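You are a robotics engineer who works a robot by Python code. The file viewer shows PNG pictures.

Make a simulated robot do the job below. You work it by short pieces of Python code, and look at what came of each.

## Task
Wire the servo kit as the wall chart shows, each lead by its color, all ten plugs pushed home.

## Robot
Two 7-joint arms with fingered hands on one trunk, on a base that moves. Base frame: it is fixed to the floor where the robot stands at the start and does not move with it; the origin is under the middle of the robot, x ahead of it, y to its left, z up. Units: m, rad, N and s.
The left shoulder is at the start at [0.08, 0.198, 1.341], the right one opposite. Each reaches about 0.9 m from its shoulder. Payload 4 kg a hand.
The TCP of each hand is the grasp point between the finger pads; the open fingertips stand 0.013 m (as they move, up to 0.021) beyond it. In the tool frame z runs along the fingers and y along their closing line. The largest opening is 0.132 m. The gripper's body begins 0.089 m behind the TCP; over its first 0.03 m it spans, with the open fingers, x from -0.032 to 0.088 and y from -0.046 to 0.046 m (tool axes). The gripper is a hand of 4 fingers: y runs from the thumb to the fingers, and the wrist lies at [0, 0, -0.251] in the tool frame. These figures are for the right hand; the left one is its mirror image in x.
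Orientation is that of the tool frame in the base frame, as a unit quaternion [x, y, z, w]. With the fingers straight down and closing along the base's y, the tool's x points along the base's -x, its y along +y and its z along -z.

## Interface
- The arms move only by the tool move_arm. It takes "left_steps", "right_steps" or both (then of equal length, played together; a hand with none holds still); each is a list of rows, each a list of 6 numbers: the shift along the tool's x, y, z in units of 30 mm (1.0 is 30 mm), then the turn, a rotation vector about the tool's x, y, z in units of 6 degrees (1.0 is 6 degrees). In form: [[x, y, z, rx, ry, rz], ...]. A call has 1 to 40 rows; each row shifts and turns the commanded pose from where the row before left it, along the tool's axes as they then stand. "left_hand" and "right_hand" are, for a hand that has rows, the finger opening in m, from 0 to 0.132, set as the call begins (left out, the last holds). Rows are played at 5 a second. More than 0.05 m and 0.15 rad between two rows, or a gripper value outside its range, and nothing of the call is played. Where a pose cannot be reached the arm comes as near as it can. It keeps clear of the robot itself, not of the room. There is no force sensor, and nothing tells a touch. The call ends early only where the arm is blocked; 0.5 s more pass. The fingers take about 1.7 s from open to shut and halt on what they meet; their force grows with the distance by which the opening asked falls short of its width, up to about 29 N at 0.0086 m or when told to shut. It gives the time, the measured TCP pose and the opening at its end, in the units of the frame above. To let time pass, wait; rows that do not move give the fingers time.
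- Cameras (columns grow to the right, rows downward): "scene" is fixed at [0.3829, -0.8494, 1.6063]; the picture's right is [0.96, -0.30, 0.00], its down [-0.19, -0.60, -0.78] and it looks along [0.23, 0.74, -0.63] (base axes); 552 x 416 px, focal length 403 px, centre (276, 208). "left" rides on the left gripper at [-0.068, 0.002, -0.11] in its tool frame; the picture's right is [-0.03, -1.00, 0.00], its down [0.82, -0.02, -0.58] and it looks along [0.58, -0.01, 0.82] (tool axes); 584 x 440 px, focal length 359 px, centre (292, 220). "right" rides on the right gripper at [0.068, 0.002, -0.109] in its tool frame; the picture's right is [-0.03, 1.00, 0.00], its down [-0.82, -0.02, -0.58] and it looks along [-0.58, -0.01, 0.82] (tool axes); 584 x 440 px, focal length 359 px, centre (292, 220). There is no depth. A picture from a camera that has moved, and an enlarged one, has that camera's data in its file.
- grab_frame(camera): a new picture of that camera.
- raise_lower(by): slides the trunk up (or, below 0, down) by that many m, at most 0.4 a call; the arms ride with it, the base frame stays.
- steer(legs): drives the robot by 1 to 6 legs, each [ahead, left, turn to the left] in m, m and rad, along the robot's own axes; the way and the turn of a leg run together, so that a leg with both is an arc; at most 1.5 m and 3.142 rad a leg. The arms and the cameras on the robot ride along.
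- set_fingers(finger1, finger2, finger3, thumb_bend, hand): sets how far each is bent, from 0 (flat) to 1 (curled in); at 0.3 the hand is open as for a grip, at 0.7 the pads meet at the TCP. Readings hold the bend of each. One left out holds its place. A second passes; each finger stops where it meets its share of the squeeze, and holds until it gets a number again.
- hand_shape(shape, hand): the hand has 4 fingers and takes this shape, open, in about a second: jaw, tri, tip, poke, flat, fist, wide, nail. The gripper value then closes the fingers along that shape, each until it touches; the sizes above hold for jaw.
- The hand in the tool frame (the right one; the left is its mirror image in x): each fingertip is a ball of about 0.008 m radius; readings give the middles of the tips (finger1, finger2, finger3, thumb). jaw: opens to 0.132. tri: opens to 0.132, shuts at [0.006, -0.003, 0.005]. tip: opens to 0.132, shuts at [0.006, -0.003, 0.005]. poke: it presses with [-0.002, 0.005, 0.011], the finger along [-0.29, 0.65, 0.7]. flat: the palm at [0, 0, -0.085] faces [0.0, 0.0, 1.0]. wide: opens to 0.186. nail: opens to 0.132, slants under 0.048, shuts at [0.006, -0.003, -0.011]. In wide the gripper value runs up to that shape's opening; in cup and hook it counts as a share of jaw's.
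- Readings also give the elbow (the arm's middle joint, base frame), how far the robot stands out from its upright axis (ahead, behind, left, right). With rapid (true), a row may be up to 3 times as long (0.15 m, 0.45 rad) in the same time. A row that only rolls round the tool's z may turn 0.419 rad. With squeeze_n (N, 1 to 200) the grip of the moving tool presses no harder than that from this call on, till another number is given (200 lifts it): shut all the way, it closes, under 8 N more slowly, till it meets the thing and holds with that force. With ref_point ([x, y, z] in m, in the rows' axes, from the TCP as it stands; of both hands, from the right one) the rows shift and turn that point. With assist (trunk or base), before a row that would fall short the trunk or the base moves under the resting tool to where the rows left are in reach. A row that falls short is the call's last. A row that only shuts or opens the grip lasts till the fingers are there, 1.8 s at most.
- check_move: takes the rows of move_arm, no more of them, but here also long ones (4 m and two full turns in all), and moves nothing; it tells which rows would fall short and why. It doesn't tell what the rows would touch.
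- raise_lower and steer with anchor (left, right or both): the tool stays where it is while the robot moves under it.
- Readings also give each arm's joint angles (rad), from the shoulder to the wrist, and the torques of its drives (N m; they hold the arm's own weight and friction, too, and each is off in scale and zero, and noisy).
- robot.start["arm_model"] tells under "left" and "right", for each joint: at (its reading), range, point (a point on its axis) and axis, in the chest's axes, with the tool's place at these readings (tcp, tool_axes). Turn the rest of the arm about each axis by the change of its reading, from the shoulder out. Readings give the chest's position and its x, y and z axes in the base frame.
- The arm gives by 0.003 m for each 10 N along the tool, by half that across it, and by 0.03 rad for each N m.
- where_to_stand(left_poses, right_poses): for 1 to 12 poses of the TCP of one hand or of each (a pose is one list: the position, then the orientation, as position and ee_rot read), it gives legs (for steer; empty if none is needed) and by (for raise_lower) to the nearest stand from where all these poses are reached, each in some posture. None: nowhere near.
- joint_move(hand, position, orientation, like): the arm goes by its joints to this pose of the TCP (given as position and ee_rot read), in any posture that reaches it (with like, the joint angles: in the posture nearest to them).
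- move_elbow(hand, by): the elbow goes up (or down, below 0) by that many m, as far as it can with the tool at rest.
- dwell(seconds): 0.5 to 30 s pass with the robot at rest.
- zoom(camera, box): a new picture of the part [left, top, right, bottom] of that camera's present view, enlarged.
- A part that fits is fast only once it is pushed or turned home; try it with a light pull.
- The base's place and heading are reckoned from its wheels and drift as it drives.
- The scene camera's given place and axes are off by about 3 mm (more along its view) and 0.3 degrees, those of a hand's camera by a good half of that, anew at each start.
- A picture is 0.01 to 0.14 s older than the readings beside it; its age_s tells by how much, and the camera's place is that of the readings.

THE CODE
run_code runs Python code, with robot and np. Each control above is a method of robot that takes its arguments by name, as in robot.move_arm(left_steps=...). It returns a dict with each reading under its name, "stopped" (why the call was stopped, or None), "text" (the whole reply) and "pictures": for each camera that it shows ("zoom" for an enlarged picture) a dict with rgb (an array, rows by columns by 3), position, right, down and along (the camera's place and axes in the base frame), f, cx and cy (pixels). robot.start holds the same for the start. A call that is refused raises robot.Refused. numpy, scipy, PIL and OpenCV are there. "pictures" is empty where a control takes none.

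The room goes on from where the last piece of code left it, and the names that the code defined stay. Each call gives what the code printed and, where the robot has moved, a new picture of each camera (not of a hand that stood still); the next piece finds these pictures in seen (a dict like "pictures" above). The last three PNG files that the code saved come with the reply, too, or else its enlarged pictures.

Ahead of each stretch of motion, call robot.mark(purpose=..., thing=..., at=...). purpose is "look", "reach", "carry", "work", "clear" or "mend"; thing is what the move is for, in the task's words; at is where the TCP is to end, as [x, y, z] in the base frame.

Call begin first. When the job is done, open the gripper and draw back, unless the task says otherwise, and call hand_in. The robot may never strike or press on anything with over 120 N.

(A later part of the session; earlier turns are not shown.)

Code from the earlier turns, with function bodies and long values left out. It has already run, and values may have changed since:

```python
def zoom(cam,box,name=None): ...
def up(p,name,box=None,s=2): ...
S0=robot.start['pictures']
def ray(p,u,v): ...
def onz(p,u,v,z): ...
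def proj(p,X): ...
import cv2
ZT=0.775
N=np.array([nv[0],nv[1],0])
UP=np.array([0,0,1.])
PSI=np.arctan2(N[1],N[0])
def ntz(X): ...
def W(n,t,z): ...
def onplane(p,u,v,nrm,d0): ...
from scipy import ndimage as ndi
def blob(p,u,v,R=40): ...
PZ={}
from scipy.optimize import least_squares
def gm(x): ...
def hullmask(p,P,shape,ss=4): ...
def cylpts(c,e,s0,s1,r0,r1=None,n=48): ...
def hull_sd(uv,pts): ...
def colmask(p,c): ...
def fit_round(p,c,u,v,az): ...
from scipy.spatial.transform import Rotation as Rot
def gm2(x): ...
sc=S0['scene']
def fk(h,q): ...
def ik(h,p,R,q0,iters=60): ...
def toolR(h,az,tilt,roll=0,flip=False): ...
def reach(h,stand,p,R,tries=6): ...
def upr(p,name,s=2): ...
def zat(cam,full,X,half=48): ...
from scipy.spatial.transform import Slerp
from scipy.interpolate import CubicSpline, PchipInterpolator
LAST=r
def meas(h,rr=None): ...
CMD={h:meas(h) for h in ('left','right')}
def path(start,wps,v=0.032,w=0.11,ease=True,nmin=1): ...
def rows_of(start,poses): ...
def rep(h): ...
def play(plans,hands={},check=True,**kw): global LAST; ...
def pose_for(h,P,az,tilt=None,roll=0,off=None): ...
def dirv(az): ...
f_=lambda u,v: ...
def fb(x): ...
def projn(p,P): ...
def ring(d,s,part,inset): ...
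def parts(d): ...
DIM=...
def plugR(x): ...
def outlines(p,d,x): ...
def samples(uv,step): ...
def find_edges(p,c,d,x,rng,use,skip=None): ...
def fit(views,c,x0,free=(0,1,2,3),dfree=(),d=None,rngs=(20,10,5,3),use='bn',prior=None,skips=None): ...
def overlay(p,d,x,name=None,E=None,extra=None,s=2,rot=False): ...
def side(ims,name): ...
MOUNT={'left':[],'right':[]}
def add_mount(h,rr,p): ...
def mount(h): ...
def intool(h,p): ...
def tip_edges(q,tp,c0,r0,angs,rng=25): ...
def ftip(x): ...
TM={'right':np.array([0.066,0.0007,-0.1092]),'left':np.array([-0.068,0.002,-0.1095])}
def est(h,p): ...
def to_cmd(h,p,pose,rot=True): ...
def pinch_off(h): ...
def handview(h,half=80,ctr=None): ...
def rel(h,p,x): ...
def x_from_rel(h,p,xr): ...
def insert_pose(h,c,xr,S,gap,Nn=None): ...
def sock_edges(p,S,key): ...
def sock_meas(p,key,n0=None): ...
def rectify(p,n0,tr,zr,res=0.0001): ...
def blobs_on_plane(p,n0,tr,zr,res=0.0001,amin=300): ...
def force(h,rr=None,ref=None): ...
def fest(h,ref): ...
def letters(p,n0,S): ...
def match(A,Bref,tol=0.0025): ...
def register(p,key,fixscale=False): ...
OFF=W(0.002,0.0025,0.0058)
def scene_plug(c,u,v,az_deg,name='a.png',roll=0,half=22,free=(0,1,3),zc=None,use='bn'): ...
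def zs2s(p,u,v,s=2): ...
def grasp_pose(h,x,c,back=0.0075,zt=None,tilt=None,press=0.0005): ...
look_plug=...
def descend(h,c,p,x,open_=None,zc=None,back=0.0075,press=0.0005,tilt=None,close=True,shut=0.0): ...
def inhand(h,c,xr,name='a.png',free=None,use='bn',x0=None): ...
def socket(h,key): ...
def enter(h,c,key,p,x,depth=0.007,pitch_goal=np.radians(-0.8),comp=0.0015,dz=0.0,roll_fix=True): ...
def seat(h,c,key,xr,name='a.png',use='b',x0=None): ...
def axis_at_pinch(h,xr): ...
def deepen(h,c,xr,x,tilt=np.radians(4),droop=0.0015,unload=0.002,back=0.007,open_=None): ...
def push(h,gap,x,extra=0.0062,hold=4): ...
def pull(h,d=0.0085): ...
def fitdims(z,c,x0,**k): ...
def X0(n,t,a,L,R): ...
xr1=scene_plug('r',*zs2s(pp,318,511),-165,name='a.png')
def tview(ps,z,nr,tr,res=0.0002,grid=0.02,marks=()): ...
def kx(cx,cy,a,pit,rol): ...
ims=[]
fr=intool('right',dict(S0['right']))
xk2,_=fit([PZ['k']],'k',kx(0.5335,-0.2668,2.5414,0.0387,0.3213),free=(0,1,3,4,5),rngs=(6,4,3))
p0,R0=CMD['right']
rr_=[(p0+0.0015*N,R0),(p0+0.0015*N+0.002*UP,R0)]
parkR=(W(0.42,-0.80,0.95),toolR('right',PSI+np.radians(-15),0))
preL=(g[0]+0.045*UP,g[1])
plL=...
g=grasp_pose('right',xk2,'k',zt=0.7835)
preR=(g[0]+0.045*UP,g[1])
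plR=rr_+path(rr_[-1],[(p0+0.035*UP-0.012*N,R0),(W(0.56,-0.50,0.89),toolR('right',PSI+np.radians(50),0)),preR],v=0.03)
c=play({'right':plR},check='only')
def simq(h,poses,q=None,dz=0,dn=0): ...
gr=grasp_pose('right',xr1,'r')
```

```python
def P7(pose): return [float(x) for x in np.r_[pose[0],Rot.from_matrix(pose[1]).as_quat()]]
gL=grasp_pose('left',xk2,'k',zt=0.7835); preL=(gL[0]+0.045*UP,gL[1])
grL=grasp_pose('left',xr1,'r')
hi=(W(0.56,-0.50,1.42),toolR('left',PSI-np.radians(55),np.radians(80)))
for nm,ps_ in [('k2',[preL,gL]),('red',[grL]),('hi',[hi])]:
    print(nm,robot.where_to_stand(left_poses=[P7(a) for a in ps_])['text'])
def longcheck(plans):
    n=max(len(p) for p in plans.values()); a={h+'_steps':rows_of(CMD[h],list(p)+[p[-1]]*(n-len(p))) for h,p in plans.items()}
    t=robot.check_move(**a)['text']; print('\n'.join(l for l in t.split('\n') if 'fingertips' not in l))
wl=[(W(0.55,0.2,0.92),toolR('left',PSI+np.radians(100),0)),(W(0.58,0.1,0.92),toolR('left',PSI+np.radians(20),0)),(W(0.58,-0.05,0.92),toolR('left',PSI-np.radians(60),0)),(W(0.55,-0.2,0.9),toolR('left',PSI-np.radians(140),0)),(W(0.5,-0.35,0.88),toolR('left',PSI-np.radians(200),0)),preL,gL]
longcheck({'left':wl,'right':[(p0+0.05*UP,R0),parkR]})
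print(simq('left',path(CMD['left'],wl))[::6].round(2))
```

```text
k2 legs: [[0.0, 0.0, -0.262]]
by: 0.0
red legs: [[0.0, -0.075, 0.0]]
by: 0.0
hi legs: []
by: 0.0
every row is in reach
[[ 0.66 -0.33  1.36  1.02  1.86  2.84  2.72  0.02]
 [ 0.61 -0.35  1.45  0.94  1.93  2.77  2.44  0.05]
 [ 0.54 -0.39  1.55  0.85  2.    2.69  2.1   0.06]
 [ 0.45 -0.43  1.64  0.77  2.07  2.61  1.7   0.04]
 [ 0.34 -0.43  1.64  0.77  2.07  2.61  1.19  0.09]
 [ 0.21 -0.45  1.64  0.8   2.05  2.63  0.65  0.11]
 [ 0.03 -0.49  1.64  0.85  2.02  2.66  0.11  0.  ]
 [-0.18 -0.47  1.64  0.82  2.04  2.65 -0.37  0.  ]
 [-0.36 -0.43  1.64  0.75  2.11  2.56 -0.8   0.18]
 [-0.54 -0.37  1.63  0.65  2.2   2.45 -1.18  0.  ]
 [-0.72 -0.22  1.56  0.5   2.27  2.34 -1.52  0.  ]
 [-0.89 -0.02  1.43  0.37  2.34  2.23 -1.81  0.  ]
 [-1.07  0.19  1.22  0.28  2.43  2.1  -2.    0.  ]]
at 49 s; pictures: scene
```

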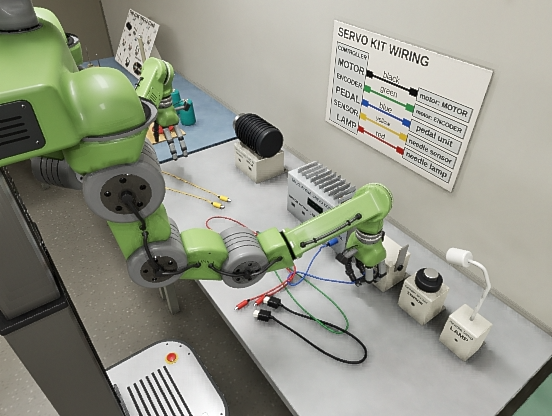

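```python
def path(start,wps,v=0.032,w=0.11,ease=True,nmin=1,wmax=0.147):
    P=np.array([start[0]]+[a for a,b in wps]);Rs=Rot.from_matrix([start[1]]+[b for a,b in wps])
    seg=[max(np.linalg.norm(P[i+1]-P[i])/v,(Rs[i].inv()*Rs[i+1]).magnitude()/w,1e-3) for i in range(len(P)-1)]
    s=np.r_[0,np.cumsum(seg)]
    fp=PchipInterpolator(s,ntz(P)) if len(P)>2 else (lambda x:ntz(P[0])+np.outer(np.array(x)/s[-1],ntz(P[1]-P[0])))
    sl=Slerp(s,Rs); n=max(nmin,int(np.ceil(s[-1]*(1.15 if ease else 1)-1e-6)))
    while True:
        u=np.arange(1,n+1)/n
        if ease and n>3: u=0.6*u+0.4*(1-np.cos(np.pi*u))/2
        ss=np.clip(u*s[-1],0,s[-1]); out=[(W(*a),b) for a,b in zip(fp(ss),sl(ss).as_matrix())]
        rw=np.array(rows_of(start,out))
        if np.linalg.norm(rw[:,:3],axis=1).max()*.03<0.048 and np.linalg.norm(rw[:,3:],axis=1).max()*np.radians(6)<wmax: return out
        n+=1
preL=(gL[0]+0.04*UP,gL[1])
wl=[(W(0.55,0.2,0.92),toolR('left',PSI+np.radians(100),0)),(W(0.58,0.1,0.92),toolR('left',PSI+np.radians(20),0)),(W(0.58,-0.05,0.92),toolR('left',PSI-np.radians(60),0)),(W(0.55,-0.2,0.91),toolR('left',PSI-np.radians(140),0)),(W(0.49,-0.36,0.88),toolR('left',PSI-np.radians(205),0)),preL]
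plL=path(CMD['left'],wl,v=0.03,w=0.235,wmax=0.3)
plR=rr_+path(rr_[-1],[(p0+0.035*UP-0.012*N,R0),(W(0.58,-0.62,0.91),toolR('right',PSI,0)),parkR],v=0.028)
print(len(plL),len(plR))
c=play({'right':plR,'left':plL},check='only')
if 'every row' in c['text'] and len(plL)<=40:
    robot.mark(purpose='reach',thing='plug of the black lead',at=[float(x) for x in preL[0]])
    r=play({'right':plR,'left':plL},{'right':0.028,'left':0.032},rapid=True)
    print(r['text'])
```

```text
38 21
38 every row is in reach
left fingertips at the last pose, as now bent (base frame): [[0.611, -0.229, 0.832], [0.581, -0.208, 0.832], [0.496, -0.329, 0.832], [0.525, -0.35, 0.832]]
right fingertips at the last pose, as now bent (base frame): [[0.631, -0.617, 0.945], [0.667, -0.614, 0.947], [0.668, -0.639, 0.946], [0.631, -0.632, 0.946]]
right ntz [ 0.4198 -0.7993  0.9508] err mm [-0.237   0.6741  0.8   ] rot err deg [ 0.2195 -0.0657 -0.1274] open 0.0284 stopped None chest z 1.2594
left ntz [ 0.4372 -0.4393  0.8373] err mm [-1.4942 -1.1527  1.3   ] rot err deg [-0.32   -0.0509 -0.1484] open 0.0312 stopped None chest z 1.2594
clock: 57.5
left_position: [0.5532, -0.2795, 0.8373]
left_ee_rot: [0.304, 0.953, -0.002, 0.002]
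left_opening: 0.0312
left_shape: jaw
left_bend: [0.6, 0.6, 0.6, 0.61]
left_fingertips: [[-0.0181, 0.0245, 0.0039], [0.018, 0.0242, 0.0043], [0.0179, -0.0242, 0.0043], [-0.0178, -0.0245, 0.0048]]
left_joint angles: [-1.098, 0.201, 1.117, 0.377, 2.436, 2.082, -2.128]
left_joint torques: [0.43, 10.15, 12.28, 6.18, 0.03, -0.1, -0.02]
left_elbow: [0.3268, -0.0624, 1.0877]
right_position: [0.6499, -0.6267, 0.9508]
right_ee_rot: [-0.028, 1.0, 0.002, 0.0]
right_opening: 0.0284
right_shape: tip
right_bend: [0.61, 0.62, 0.61, 0.62]
right_fingertips: [[0.0183, 0.0221, 0.0051], [-0.0176, 0.0229, 0.0047], [-0.0183, -0.0224, 0.0044], [0.0178, -0.0218, 0.0055]]
right_joint angles: [1.105, 0.054, 1.445, 0.482, 2.07, 2.611, -0.333]
right_joint torques: [0.34, 12.98, 13.37, 6.52, 0.06, 0.04, -0.06]
right_elbow: [0.4415, -0.4197, 1.1164]
left joints allow a turn about the tool's z of: [0.873, -5.411]
right joints allow a turn about the tool's z of: [3.491, -2.793]
trunk travel left (down, up): [-0.672, 0.168]
robot x, y, heading: [0.1715, -0.1317, 0.327]
stands out: [0.381, 0.275, 0.286, 0.689]
chest position: [0.1724, -0.137, 1.2594]
chest axes: [[0.9463, 0.3234, -0.0014], [-0.3234, 0.9463, 0.0024], [0.0021, -0.0018, 1.0]]
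at 58 s; pictures: scene, right, left
```

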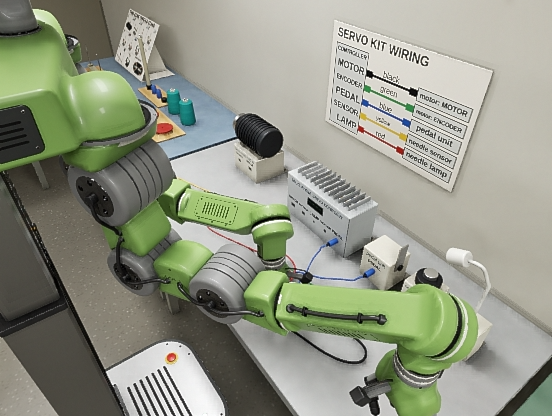

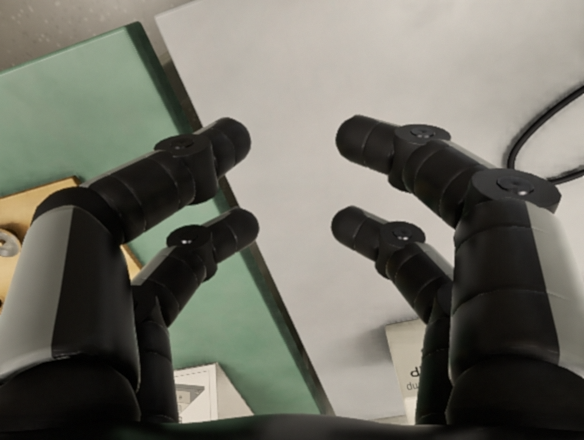

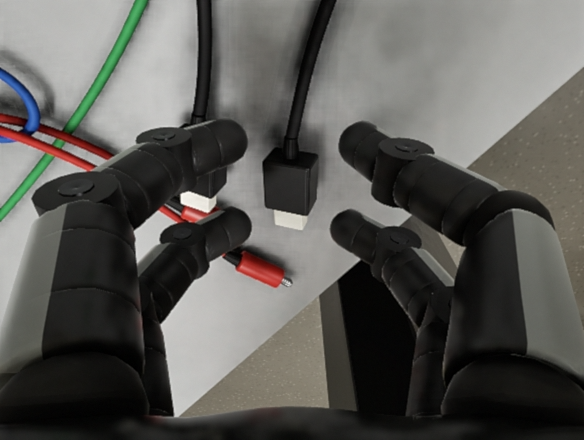

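```python
add_mount('left',LAST,seen['left']); print([m[0]*1000 for m in MOUNT['left']])
def tipcal(h,full,opening,init_px):
    t0=np.array([.068 if h=='right' else -.068,.002,-.1093]); ft=intool(h,full); ft['position']=t0
    y=opening/2+.008; tips=np.array([[.018,y,.005],[-.018,y,.005],[-.018,-y,.005],[.018,-y,.005]]); Q=[];E=[]
    for tp in tips:
        q=intool(h,zat(h,ft,tp)); q['position']=t0; uv=proj(ft,tp); j=np.argmin(np.linalg.norm(np.array(init_px)-uv,axis=1))
        o,d=ray(ft,*init_px[j]); dist=np.linalg.norm(tp-t0); c0=proj(q,o+d*dist); r0=q['f']*.0082/dist
        ang=np.arange(130,232,4) if uv[0]>292 else np.arange(-50,52,4)
        Q.append(q);E.append(tip_edges(q,tp,c0,r0,ang,rng=22))
    def f(x):
        res=[]
        for q,tp,e in zip(Q,tips,E):
            for u,v in e:
                o,d=ray(q,u,v); w=tp-(o+x[:3]*1e-3); res.append(np.linalg.norm(w-d*(w@d))*1e3-8.1)
        return np.array(res)
    s=least_squares(f,[0,0,0],loss='soft_l1',f_scale=.1); print(h,t0*1000+s.x,np.std(s.fun))
    side([overlay(q,None,None,E={'a':e},s=.6) for q,e in zip(Q,E)],'b.png'); return t0+s.x*1e-3
tl=tipcal('left',seen['left'],0.0322,[(223,142),(230,229),(351,230),(363,145)])
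tr_=tipcal('right',seen['right'],0.0284,[(226,141),(239,228),(352,226),(360,139)])
pz,xk=look_plug('left','k',xk2,free=(0,1,2,3,4,5),half=60)
```

```text
[array([ -68.9817,    1.4817, -109.2414]), array([ -70.0955,    1.7796, -107.0541])]
left [ -68.9422    1.8189 -112.5264] 0.1629946103359491
right [  65.4599    0.6346 -108.3885] 0.1260727481700771
plug [ 0.4102 -0.4011  0.7782] [127.6336  -1.184   12.5229] rms 0.27 in tool [48.8707  1.3254 56.589 ]
at 58 s; pictures: b.png, a.png
```

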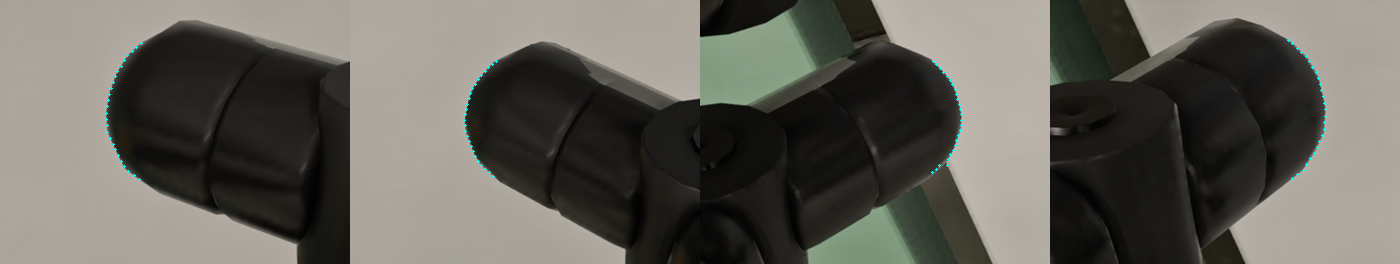

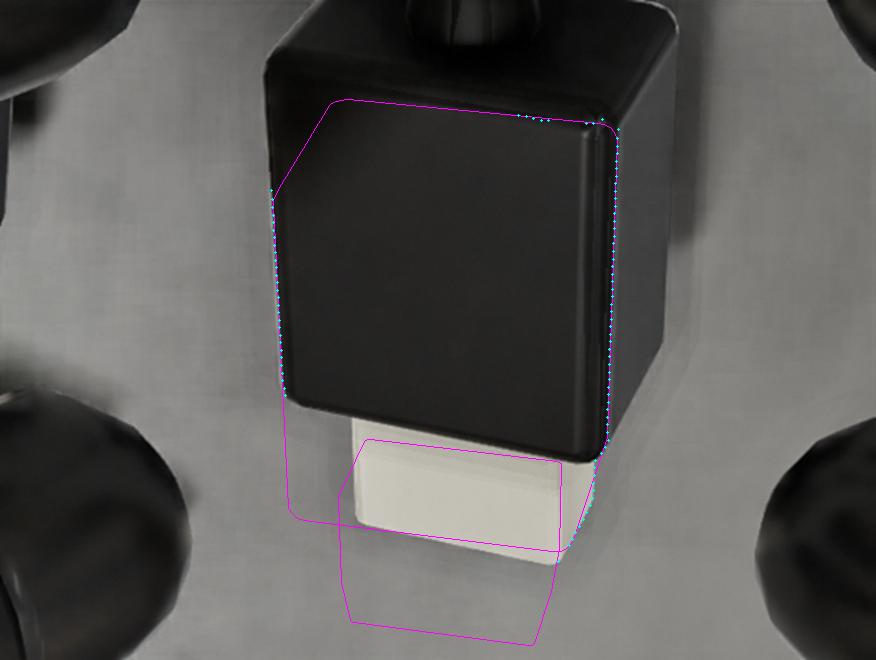

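```python
def shifted(p,off):
    q=dict(p); q['position']=np.array(p['position'])+off; return q
def pnp_box(p,c,pix,x0,s=1.5):
    d=DIM[c]; L,w,h=d['L'],d['w']/2-.0003,d['h']/2-.0003; wn,hn=d['wn']/2-d.get('ch',.0005),d['hn']/2-d.get('ch',.0005)
    M={'trr':(-L,-w,h),'trl':(-L,w,h),'tfl':(0,w,h),'tfr':(0,-w,h),'brl':(-L,w,-h),'brr':(-L,-w,-h),'bfl':(0,w,-h),'bfr':(0,-w,-h),'nr':(d['ln'],-wn,hn),'nl':(d['ln'],wn,hn)}
    P=np.array([M[k] for k in pix]); U=np.array(list(pix.values()))/s
    r_=least_squares(lambda x:(projn(p,x[:3]+P@plugR(x).T)-U).ravel(),x0,x_scale=[.001]*3+[.05]*3); print('pnp err',np.abs(r_.fun).max()); return r_.x
xk=pnp_box(pz,'k',dict(trr=(264,68),trl=(607,120),tfl=(603,462),tfr=(284,398),brl=(680,15),bfl=(664,343),nr=(355,523),nl=(558,566)),xk2)
print(ntz(xk[:3]),np.degrees([xk[3]-PSI,xk[4],xk[5]]))
pz=zoom('left',[230,130,350,240])
xk,_=fit([pz],'k',xk,free=(0,1,2,3,4,5),rngs=(8,5,3)); print(ntz(xk[:3]),np.degrees([xk[3]-PSI,xk[4],xk[5]]),fit.rms)
# joint fit with the scene view, its offset left free
zs_=shifted(PZ['k'],OFF); 
for it in range(3):
    xs_,_=fit([zs_],'k',np.r_[onz(zs_,*proj(shifted(PZ['k'],OFF),xk2[:3]),xk[2]) if it==0 else xs_[:3],xk[3:]],free=(0,1),rngs=(6,4)); 
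    zs_=shifted(zs_,xk[:3]-xs_[:3]); xs_=xk.copy()
    xk,dk=fit([pz,zs_],'k',xk,free=(0,1,2,3,4,5),dfree=('w','h','wn','hn','ln'),d=DIM['k'] if it==0 else dk,rngs=(4,3))
print(ntz(zs_['position']-PZ['k']['position']),ntz(xk[:3]),np.degrees([xk[3]-PSI,xk[4],xk[5]]),{a:round(float(b)*1000,2) for a,b in dk.items()},fit.rms)
side([overlay(pz,dk,xk,None,fit.E[0],s=1.5),overlay(zs_,dk,xk,None,fit.E[1],s=1.5)],'a.png')
```

```text
pnp err 11.648261591831158
[ 0.4188 -0.4155  0.7892] [127.2284   4.8886  19.3396]
[ 0.4193 -0.416   0.7911] [127.9577   5.5087  24.4503] 0.5723837734606434
[ 0.0063 -0.0043  0.0055] [ 0.4191 -0.4156  0.7906] [127.3392   3.2065  20.0808] {'w': 22.64, 'h': 16.83, 'L': 27.9, 'wn': 16.18, 'hn': 8.36, 'ln': 11.81, 'f': 1.0, 'ch': 0.5, 'cl': 4.0} 0.4593489603639682
at 58 s; pictures: a.png
```

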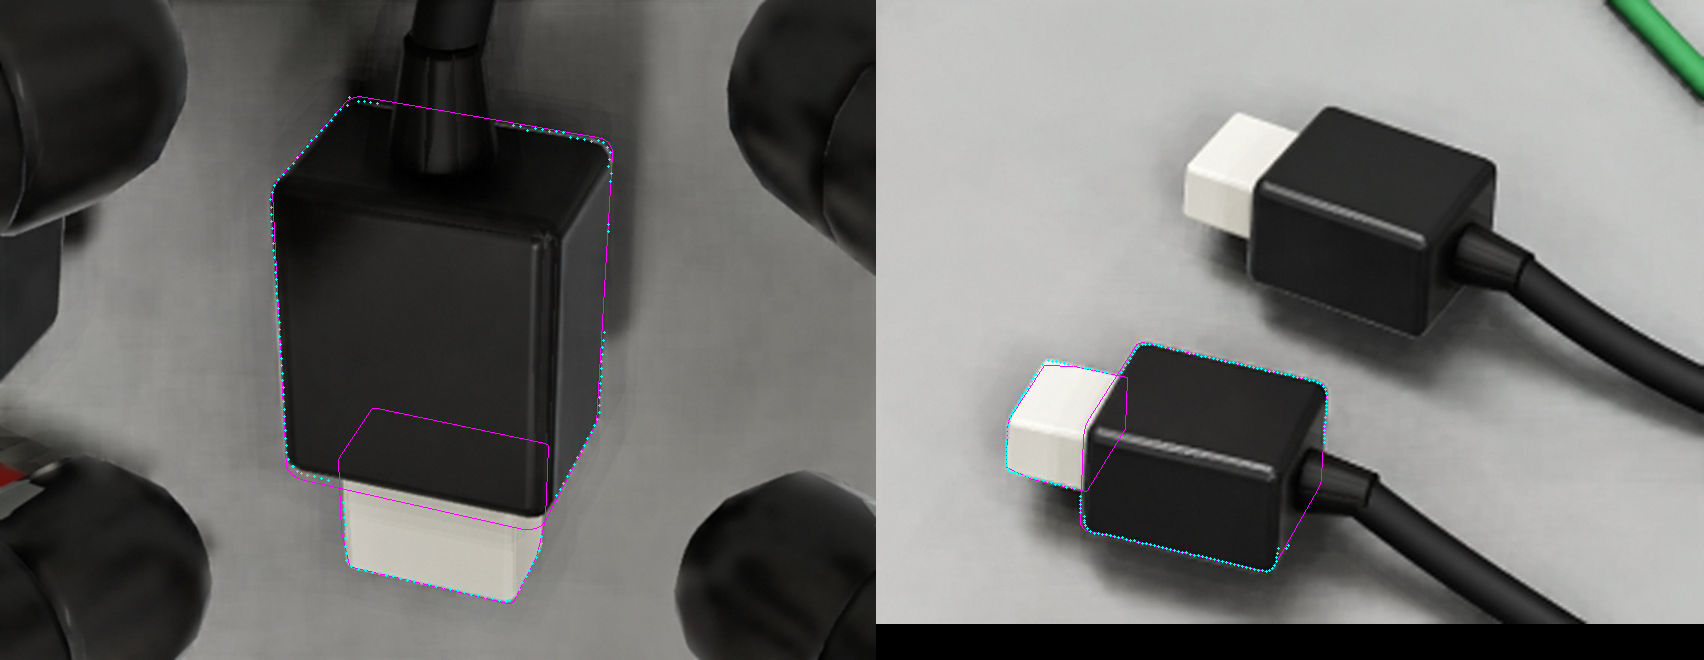

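```python
def ring(d,s,part,inset):
    if 'R' in d:
        r=(d['R'] if part=='b' else d['r'])-inset; a=np.linspace(0,2*np.pi,40,endpoint=False)
        return np.stack([np.full(40,s),r*np.cos(a),r*np.sin(a)],1)
    w,h=(d['w'],d['h']) if part=='b' else (d['wn'],d['hn']); w=w/2-inset;h=h/2-inset; f=max(d.get('f',.001)-inset,1e-5) if part=='b' else d.get('fn',0.0003)
    out=[]
    for (sx,sy,a0) in ((1,1,0),(-1,1,90),(-1,-1,180),(1,-1,270)):
        for a in np.radians(a0+np.array([0,30,60,90])): out.append([s,sx*(w-f)+f*np.cos(a),sy*(h-f)+f*np.sin(a)])
    return np.array(out)
def find_edges(p,c,d,x,rng,use,skip=None):
    img=cv2.GaussianBlur(np.asarray(p['rgb']).astype('float32'),(0,0),0.8); O=outlines(p,d,x); out={}
    size=np.ptp(O['b'],axis=0).max(); behind=(x[:3]-np.array(p['position']))@plugR(x)[:,0]>0
    for k in use:
        P,Nn=samples(O[k],max(2,size/60)); ok=np.ones(len(P),bool)
        for j in O:
            if j!=k and not (k=='b' and j=='n' and behind): ok&=hull_sd(O[j],P)>size*0.02
        ok&=(P[:,0]>rng+3)&(P[:,1]>rng+3)&(P[:,0]<img.shape[1]-rng-3)&(P[:,1]<img.shape[0]-rng-3)
        if skip is not None: ok&=~skip(P)
        P,Nn=P[ok],Nn[ok]
        if not len(P): continue
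        o=np.arange(-rng-3,rng+3.01,.5); Q=P[:,None]+Nn[:,None]*o[None,:,None]
        C=cv2.remap(img,(Q[...,0]-.5).astype('float32'),(Q[...,1]-.5).astype('float32'),cv2.INTER_LINEAR)
        thr=5
        if k=='b' and c!='k':
            Rr,G,Bb=C[...,0],C[...,1],C[...,2]
            F={'b':Bb-Rr,'y':(Rr+G)/2-Bb,'r':Rr-G,'g':G-Rr}[c]; g=-(F[:,2:]-F[:,:-2])
        elif c=='k':
            F=C.mean(2); g=(F[:,2:]-F[:,:-2])*(1 if k=='b' else -1); thr=4
        else:
            g=np.linalg.norm(C[:,2:]-C[:,:-2],axis=2)
        g=ndi.gaussian_filter1d(g,1.5,axis=1); oo=o[1:-1]
        gw=g*np.exp(-.5*(oo/(rng*1.0))**2); gw[:,:4]=0; gw[:,-4:]=0
        i=gw.argmax(1).clip(1,len(oo)-2); ar=np.arange(len(P)); a,b,c_=g[ar,i-1],g[ar,i],g[ar,i+1]
        den=a-2*b+c_; sub=np.where(den<-1e-6,.5*(a-c_)/np.minimum(den,-1e-6),0).clip(-1,1)
        good=(b>thr)&(b>=a)&(b>=c_)
        out[k]=(P+Nn*(oo[i]+.5*sub)[:,None])[good]
    return out
dk=dict(DIM['k']); dk.update(f=.0013,L=.028)
xk,dk=fit([pz],'k',xk,free=(0,1,2,3,4,5),dfree=('w','h','wn','hn','ln','f'),d=dk,rngs=(10,6,4,3))
print(ntz(xk[:3]),np.degrees([xk[3]-PSI,xk[4],xk[5]]),{a:round(float(b)*1000,2) for a,b in dk.items()},fit.rms)
for it in range(4):
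    xs_,_=fit([zs_],'k',xk,d=dk,free=(0,1),rngs=(8,4)); zs_=shifted(zs_,xk[:3]-xs_[:3])
    xk,dk=fit([pz,zs_],'k',xk,free=(0,1,2,3,4,5),dfree=('w','h','wn','hn','ln','f','L','ch'),d=dk,rngs=(4,3))
print(ntz(zs_['position']-PZ['k']['position']),ntz(xk[:3]),np.degrees([xk[3]-PSI,xk[4],xk[5]]),{a:round(float(b)*1000,2) for a,b in dk.items()},fit.rms)
side([overlay(pz,dk,xk,None,fit.E[0],s=1.5),overlay(zs_,dk,xk,None,fit.E[1],s=1.5)],'a.png')
```

```text
[ 0.4177 -0.414   0.7867] [128.1398   2.2188  20.1083] {'w': 23.82, 'h': 16.62, 'L': 28.0, 'wn': 16.12, 'hn': 8.94, 'ln': 12.18, 'f': 1.74, 'ch': 0.5, 'cl': 4.0} 0.0889695451084549
[ 0.0033 -0.0051  0.0055] [ 0.4177 -0.4139  0.7867] [127.8582   1.9656  19.9066] {'w': 23.96, 'h': 16.73, 'L': 28.12, 'wn': 15.96, 'hn': 8.63, 'ln': 11.96, 'f': 1.89, 'ch': 0.24, 'cl': 4.0} 0.15766286038379462
at 58 s; pictures: a.png
```

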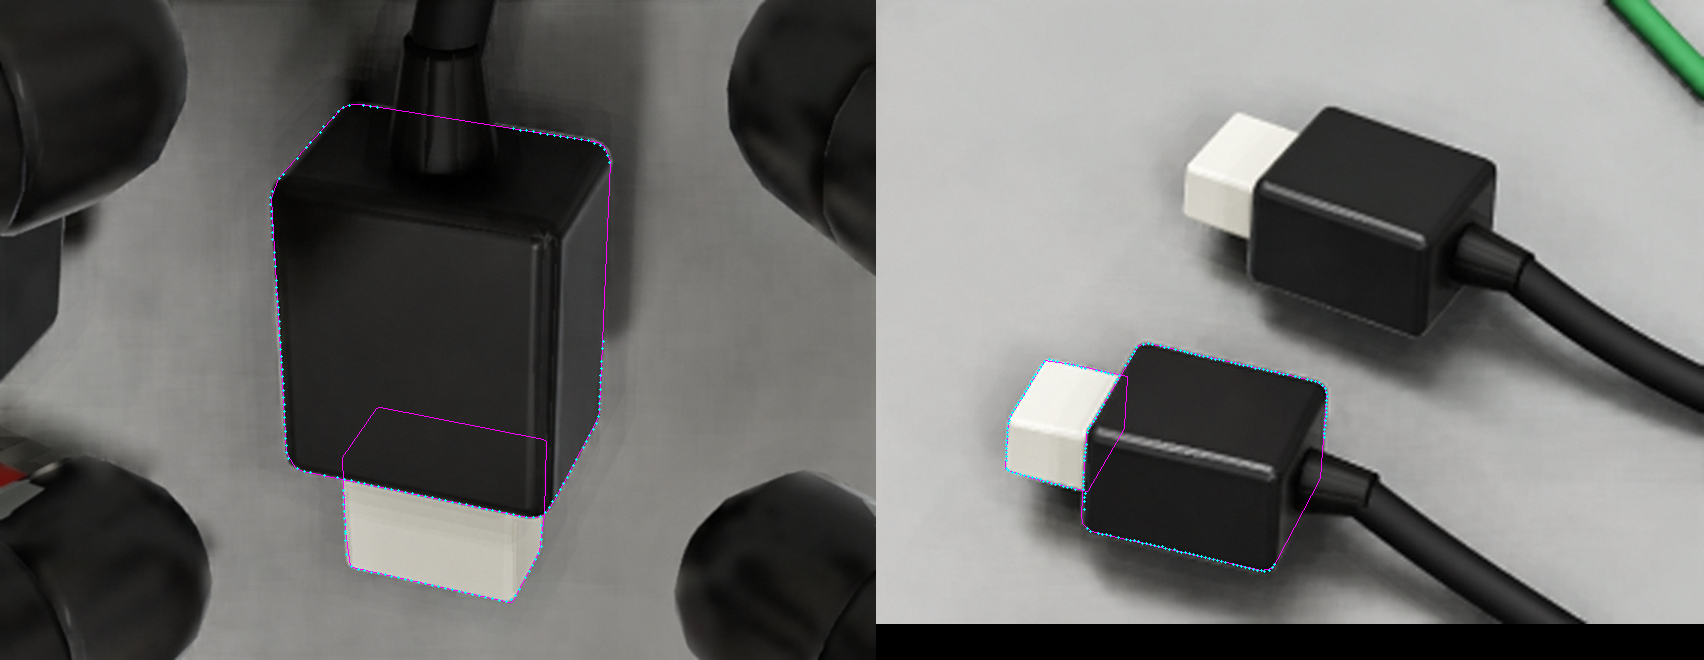

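```python
DIM['k']=dict(w=.0239,h=.0168,L=.028,wn=.016,hn=.0088,ln=.012,f=.0018,ch=.0003,cl=.004)
TM['left']=np.array([-0.0694,0.0018,-0.1135])
xk,_=fit([pz],'k',xk,free=(0,1,2,3,4,5),rngs=(4,3)); print(ntz(xk[:3]),rel('left',pz,xk)[0])
lft=np.cross(UP,dirv(xk[3]))
g=to_cmd('left',pz,grasp_pose('left',xk,'k',back=0.009,zt=xk[2]-0.0113,press=-0.0027),rot=False)
pl=path(CMD['left'],[(g[0]+0.02*UP+0.0012*lft,g[1]),(g[0]+0.009*UP+0.0015*lft,g[1])],v=0.012,w=0.05,ease=False)+[(g[0]+0.004*UP+0.005*lft,g[1]),(g[0]+0.007*lft,g[1])]
tqL=LAST['left_joint torques']
robot.mark(purpose='reach',thing='plug of the black lead',at=[float(x) for x in pl[-1][0]])
r=play({'left':pl}); print(fest('left',tqL))
up(handview('left',110),'b.png',s=1.5)
```

```text
[ 0.4177 -0.4139  0.7865] [ 0.0328 -0.0004  0.0443]
left ntz [ 0.4341 -0.4479  0.7961] err mm [-1.9857 -2.2131  0.1178] rot err deg [0.1982 0.281  0.1196] open 0.0312 stopped None chest z 1.2594
[ 0.1384 -1.3832 -0.7914]
at 59 s; pictures: scene, left, b.png
```

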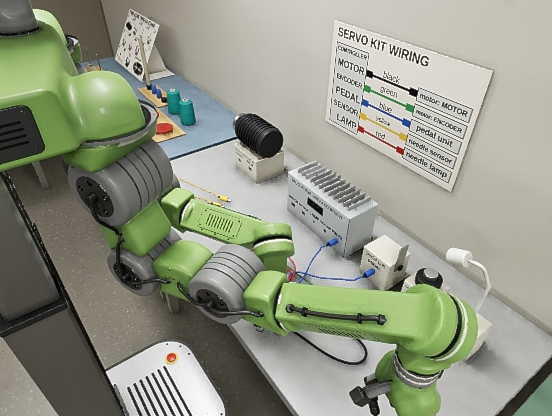

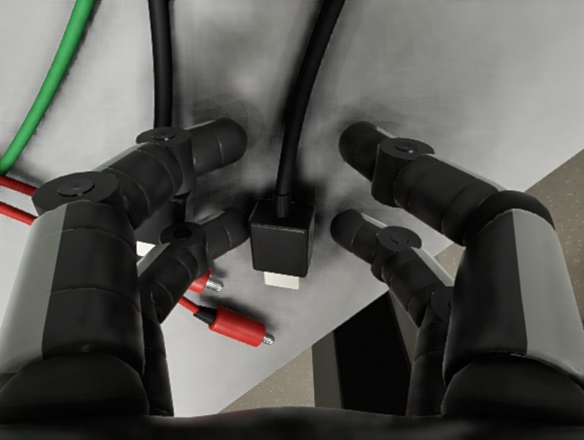

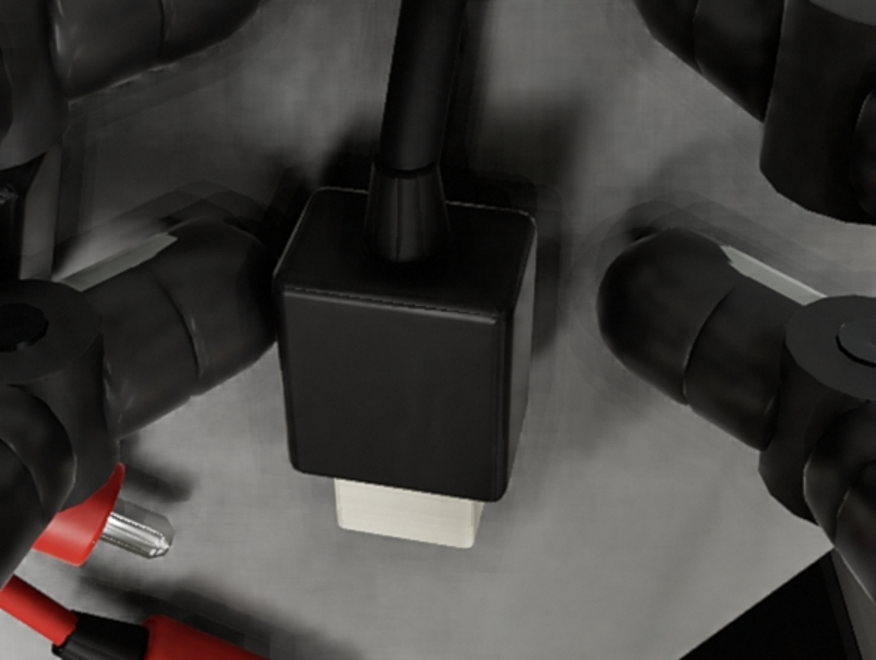

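```python
p0,R0=CMD['left']
a=(p0-0.0008*UP,R0)
r=play({'left':[a]*5},{'left':0.0}); print(r['left_fingertips'],fest('left',tqL))
def inhand(h,c,xr,name='a.png',free=None,use='bn',x0=None):
    p=handview(h,90); x=x_from_rel(h,p,xr) if x0 is None else x0
    free=free or ((0,1,2,3,4) if 'R' in DIM[c] else (0,1,2,3,4,5))
    if c!='k':
        x,_=fit([p],c,x,free=(0,1,3),rngs=(40,25),use='b')
        x,_=fit([p],c,x,free=(0,1,2,3) if 'R' in DIM[c] else (0,1,2,3,5),rngs=(15,8),use='b')
    else:
        best=None
        for du in (0,-.002,.002,-.004,.004):
            y=x.copy(); y[:3]+=du*np.array(p['down'])
            y,_=fit([p],c,y,free=(0,1,3),rngs=(22,),use=use); y,_=fit([p],c,y,free=(0,1,2,3,5),rngs=(12,6),use=use)
            E=find_edges(p,c,DIM[c],y,3,use); O=outlines(p,DIM[c],y); sc_=sum((np.abs(hull_sd(O[k],E[k]))<1.2).sum() for k in E if len(E[k]))
            if best is None or sc_>best[0]: best=(sc_,y)
        x=best[1]
    x,_=fit([p],c,x,free=free,rngs=(8,5,3),use=use)
    xr=rel(h,p,x); overlay(p,DIM[c],x,name,fit.E[0],s=1.5)
    print('plug ntz',ntz(x[:3]),'yaw/pitch/roll',np.degrees([x[3]-PSI,x[4],x[5]]),'rms %.2f'%fit.rms,'in tool',xr[0]*1000,xr[1][:,0])
    return p,x,xr
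xr=(np.array([0.036,0,0.005]),Rot.from_euler('x',180-10,degrees=True).as_matrix())
Rt=est('left',handview('left'))[1]; xr=(xr[0],Rt.T@Rot.from_euler('ZYX',[xk[3],0,np.radians(10)]).as_matrix())
pz,xk,xrel=inhand('left','k',xr)
```

```text
left ntz [ 0.4345 -0.4482  0.7956] err mm [-1.669  -2.5288  0.4178] rot err deg [0.0385 0.2534 0.1196] open 0.0007 stopped None chest z 1.2594
[[-0.0182, 0.0069, 0.0058], [0.0177, 0.0162, 0.0055], [0.018, -0.0171, 0.0048], [-0.0191, -0.0069, 0.0072]] [-0.2253  0.1096  0.2514]
plug ntz [ 0.4102 -0.4176  0.7856] yaw/pitch/roll [130.8867   2.6436   3.1493] rms 0.27 in tool [38.8954 -1.3151  5.7969] [ 0.9976 -0.0501  0.0468]
at 62 s; pictures: scene, left, a.png
```

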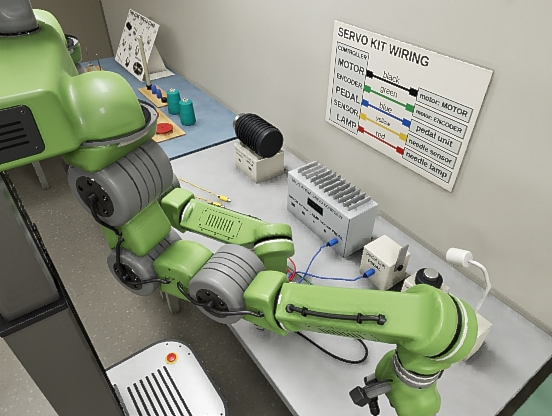

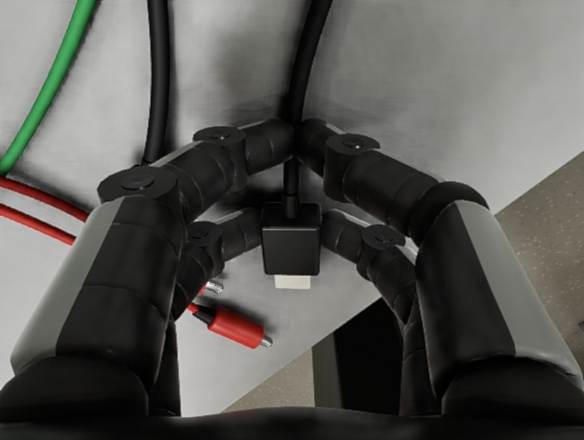

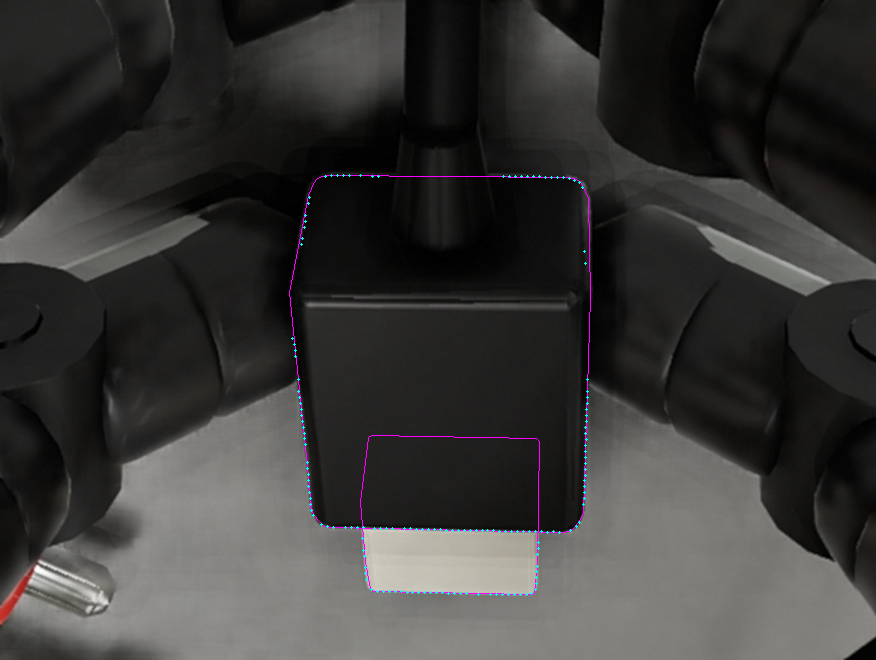

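```python
p0,R0=CMD['left']
def TL(hd,th): return toolR('left',PSI+np.radians(hd),np.radians(th))
def TR(hd,th): return toolR('right',PSI+np.radians(hd),np.radians(th))
wl=[(p0+0.03*UP,R0),(W(0.455,-0.455,0.92),TL(-215,8)),(W(0.49,-0.46,1.04),TL(-160,20)),(W(0.53,-0.48,1.17),TL(-105,42)),(W(0.555,-0.495,1.29),TL(-65,65)),(W(0.565,-0.50,1.43),TL(-55,82))]
plL=path(CMD['left'],wl,v=0.026,w=0.125)
parkR=(W(0.22,-0.80,0.97),TR(-35,0))
plR=path(CMD['right'],[parkR],v=0.025)
print(len(plL)); 
for a in (plL,): longcheck({'left':a[:40],'right':plR})
print(simq('left',plL)[::5].round(2))
```

```text
38
every row is in reach
[[-1.1   0.25  1.    0.39  2.48  2.   -2.05  0.18]
 [-1.07  0.48  1.03  0.21  2.35  2.29 -2.03  0.01]
 [-0.97  0.72  0.94  0.14  2.32  2.54 -1.77  0.  ]
 [-0.87  0.79  0.92  0.25  2.35  2.75 -1.34  0.01]
 [-0.75  0.72  0.75  0.85  2.62  2.76 -0.62  0.02]
 [-0.75  0.75  0.48  1.45  2.84  2.42  0.27  0.01]
 [-0.87  0.75  0.5   1.64  2.64  2.13  0.77  0.  ]
 [-0.93  0.87  0.5   1.61  2.57  1.97  0.91  0.  ]]
at 65 s; pictures: scene
```

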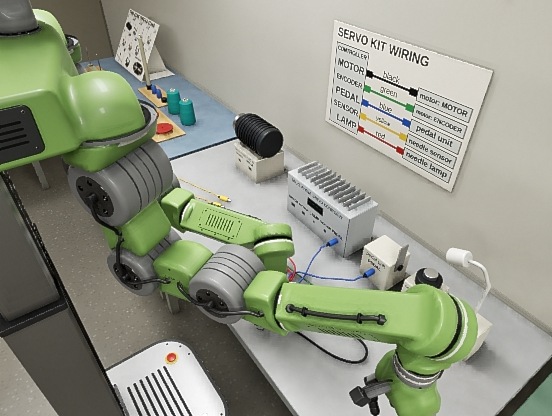

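```python
robot.mark(purpose='carry',thing='black lead, up out of the green loop',at=[float(x) for x in plL[-1][0]])
r=play({'left':plL,'right':plR}); print(r['left_fingertips'])
p=zoom('scene',[195,200,435,380]); up(p,'b.png')
```

```text
left ntz [ 0.5644 -0.501   1.4321] err mm [-0.6398 -0.9655  2.1   ] rot err deg [-0.0109  0.1459 -0.1705] open 0.0008 stopped None chest z 1.2593
right ntz [ 0.2194 -0.8001  0.971 ] err mm [-0.5661 -0.1494  1.    ] rot err deg [-0.0515 -0.1024 -0.0168] open 0.0284 stopped None chest z 1.2593
[[-0.018, 0.0049, 0.0047], [0.0177, 0.0162, 0.0055], [0.0182, -0.0155, 0.0051], [-0.0179, -0.0073, 0.0071]]
at 74 s; pictures: scene, right, left, b.png
```

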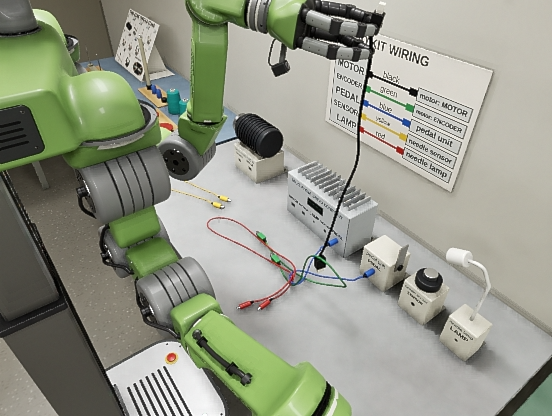

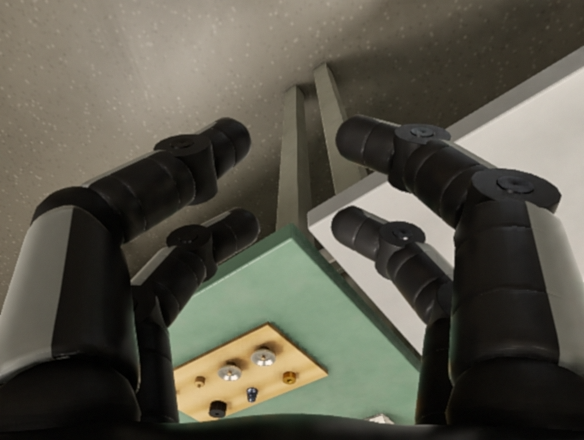

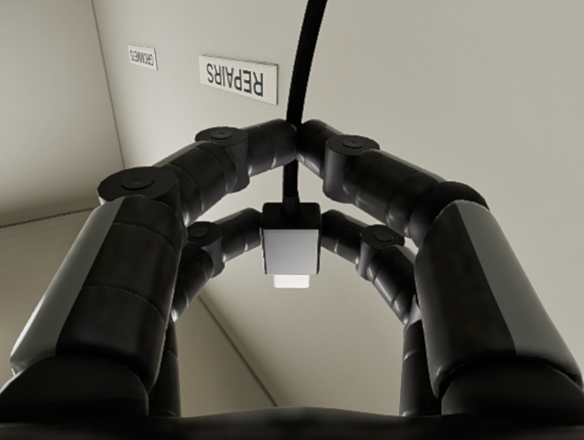

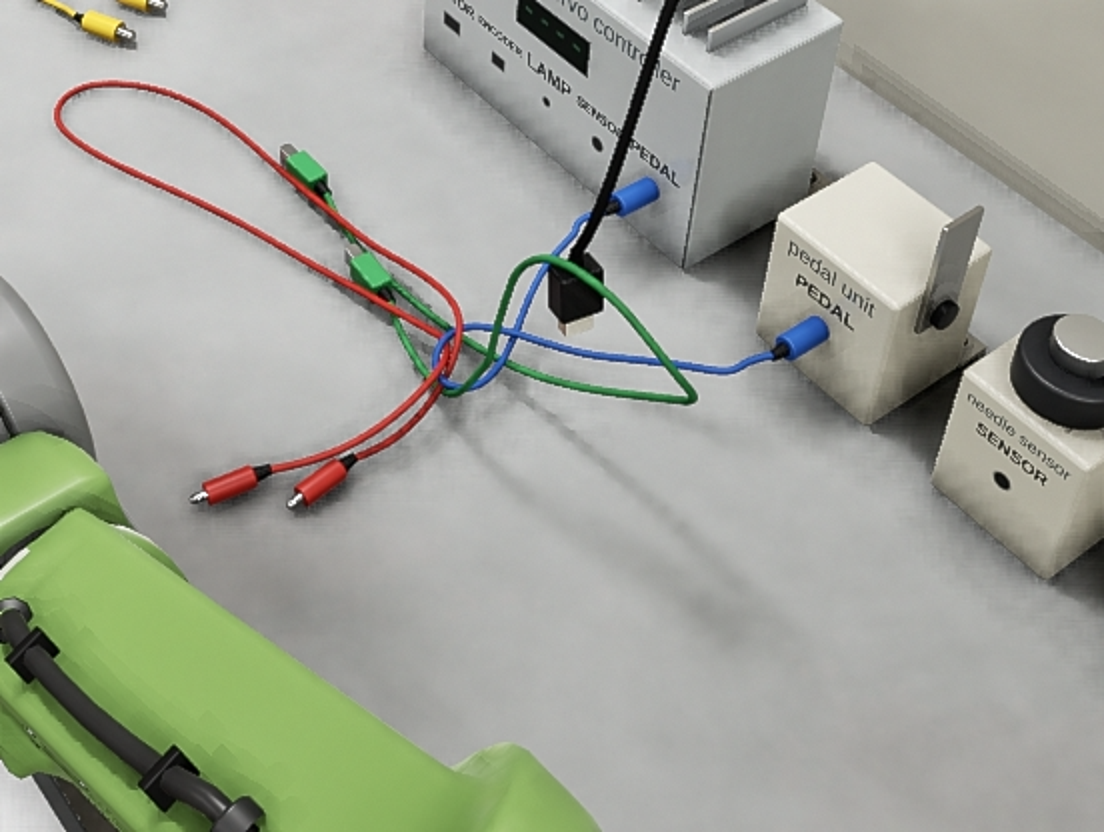

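```python
p=zoom('scene',[295,238,351,292]); up(p,'b.png')
f=robot.grab_frame(camera='scene')['pictures']['scene']
Pt=CMD['left'][0]
o,d=ray(sc,321,256); 
# place on that ray which lies about 0.5 m of cord below the hand
for lam in np.arange(0.85,1.02,0.02):
    X=o+d*lam; print(round(lam,2),ntz(X),np.linalg.norm(X-Pt))
```

```text
0.85 [ 0.5154 -0.5012  1.0016] 0.4313072756397404
0.87 [ 0.5253 -0.4912  0.9873] 0.44454167293579255
0.89 [ 0.5352 -0.4812  0.9731] 0.4582669876102045
0.91 [ 0.545  -0.4712  0.9589] 0.4724404352827026
0.93 [ 0.5549 -0.4611  0.9446] 0.4870228925285623
0.95 [ 0.5647 -0.4511  0.9304] 0.5019787154886806
0.97 [ 0.5746 -0.4411  0.9162] 0.5172755201635235
0.99 [ 0.5845 -0.4311  0.9019] 0.5328839430093779
1.01 [ 0.5943 -0.4211  0.8877] 0.5487773953744817
at 74 s; pictures: b.png
```

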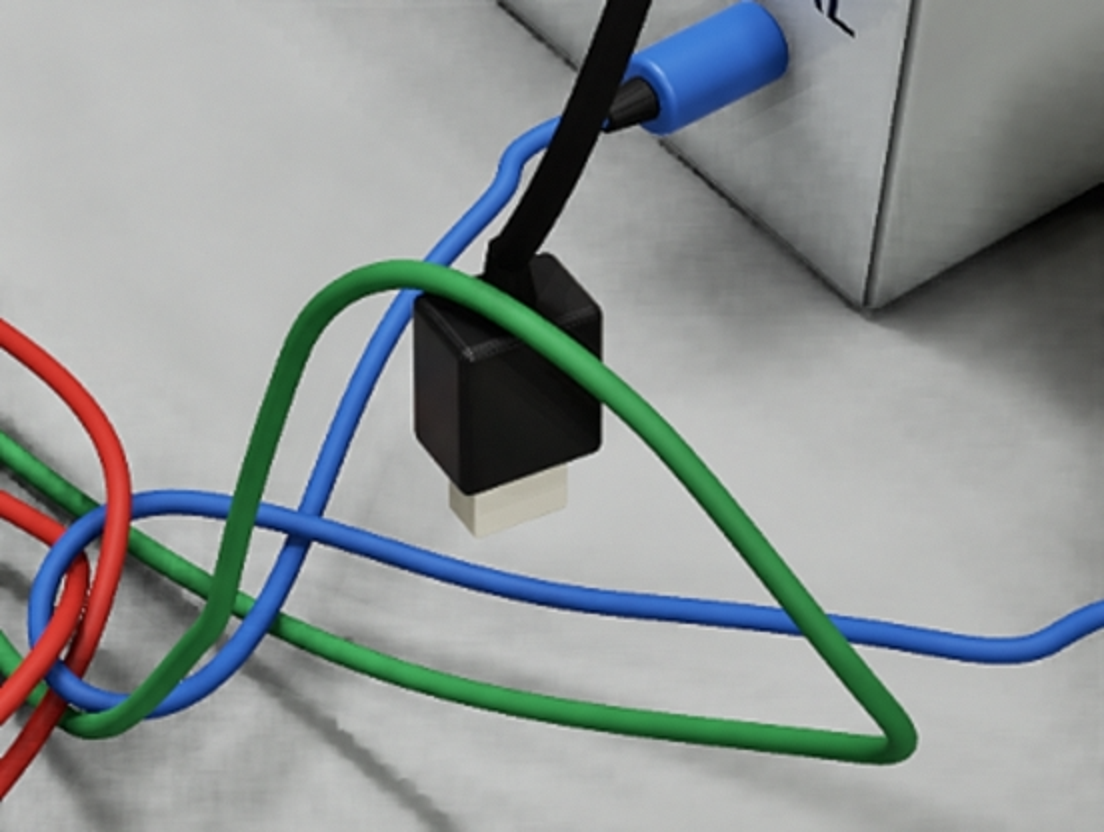

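```python
p0,R0=CMD['left']
pl=path(CMD['left'],[(p0+0.105*N-0.025*UP,R0)],v=0.035,ease=False)+[(p0+0.105*N-0.025*UP,R0)]*2
robot.mark(purpose='mend',thing='black lead, out from under the green cord',at=[float(x) for x in pl[-1][0]])
r=play({'left':pl})
p=zoom('scene',[255,205,400,314]); up(p,'b.png')
```

```text
left ntz [ 0.6687 -0.5002  1.4065] err mm [-1.2859 -0.1512  1.5   ] rot err deg [-0.0287  0.267  -0.2656] open 0.0008 stopped None chest z 1.2594
at 76 s; pictures: scene, left, b.png
```

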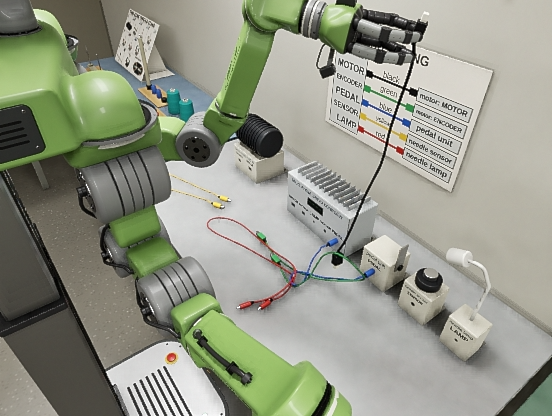

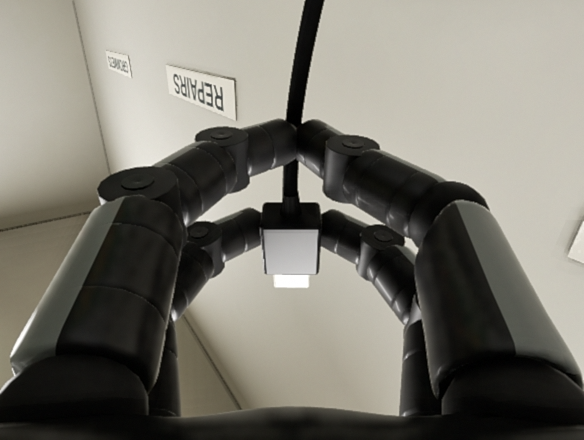

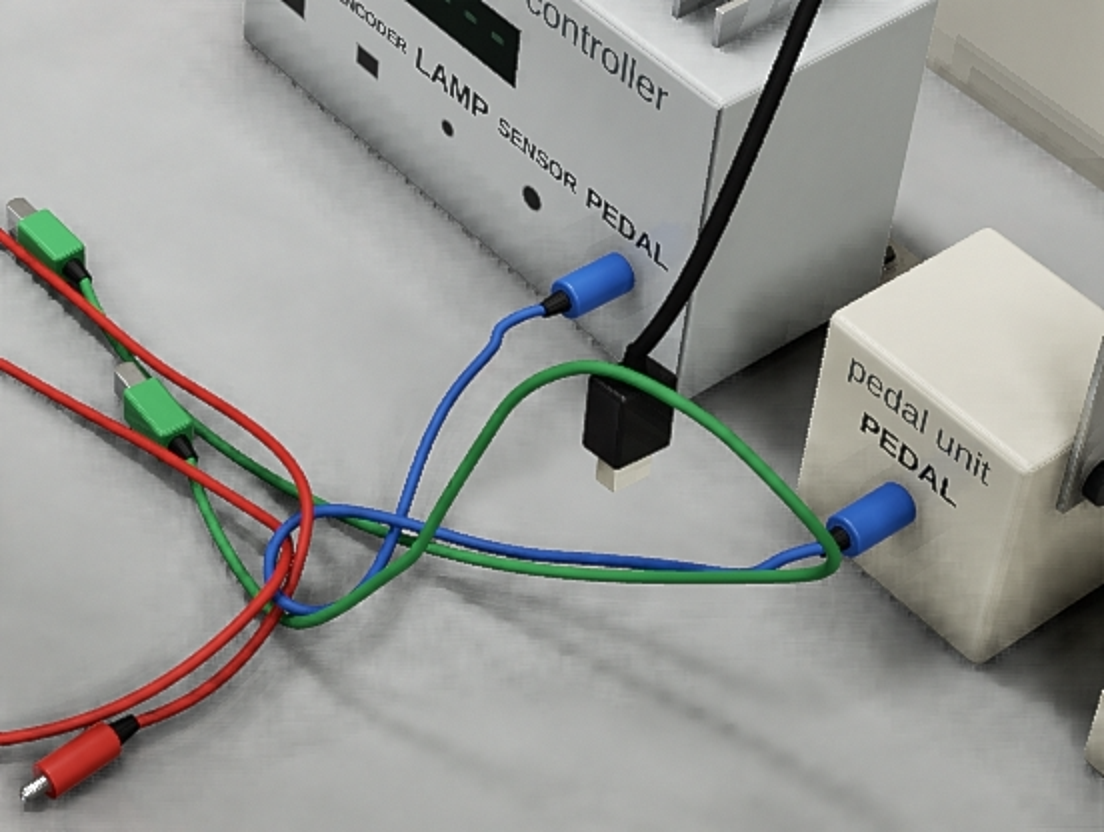

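```python
p0,R0=CMD['left']
wl=[(W(0.60,-0.505,1.385),TL(-57,82)),(W(0.575,-0.505,1.335),TL(-60,80)),(W(0.505,-0.505,1.27),TL(-68,76)),(W(0.475,-0.50,1.21),TL(-72,68))]
pl=path(CMD['left'],wl,v=0.02)
c=play({'left':pl},check='only')
if 'every row' in c['text']:
    robot.mark(purpose='mend',thing='black lead, laid over the green cord',at=[float(x) for x in pl[-1][0]])
    r=play({'left':pl})
    p=zoom('scene',[235,215,390,335]); up(p,'b.png')
```

```text
17 every row is in reach
left fingertips at the last pose, as now bent (base frame): [[0.602, -0.328, 1.192], [0.601, -0.345, 1.225], [0.627, -0.326, 1.225], [0.612, -0.322, 1.191]]
left ntz [ 0.4734 -0.5005  1.2109] err mm [-1.6194 -0.5233  0.9   ] rot err deg [0.2073 0.1704 0.0367] open 0.0008 stopped None chest z 1.2609
at 80 s; pictures: scene, left, b.png
```

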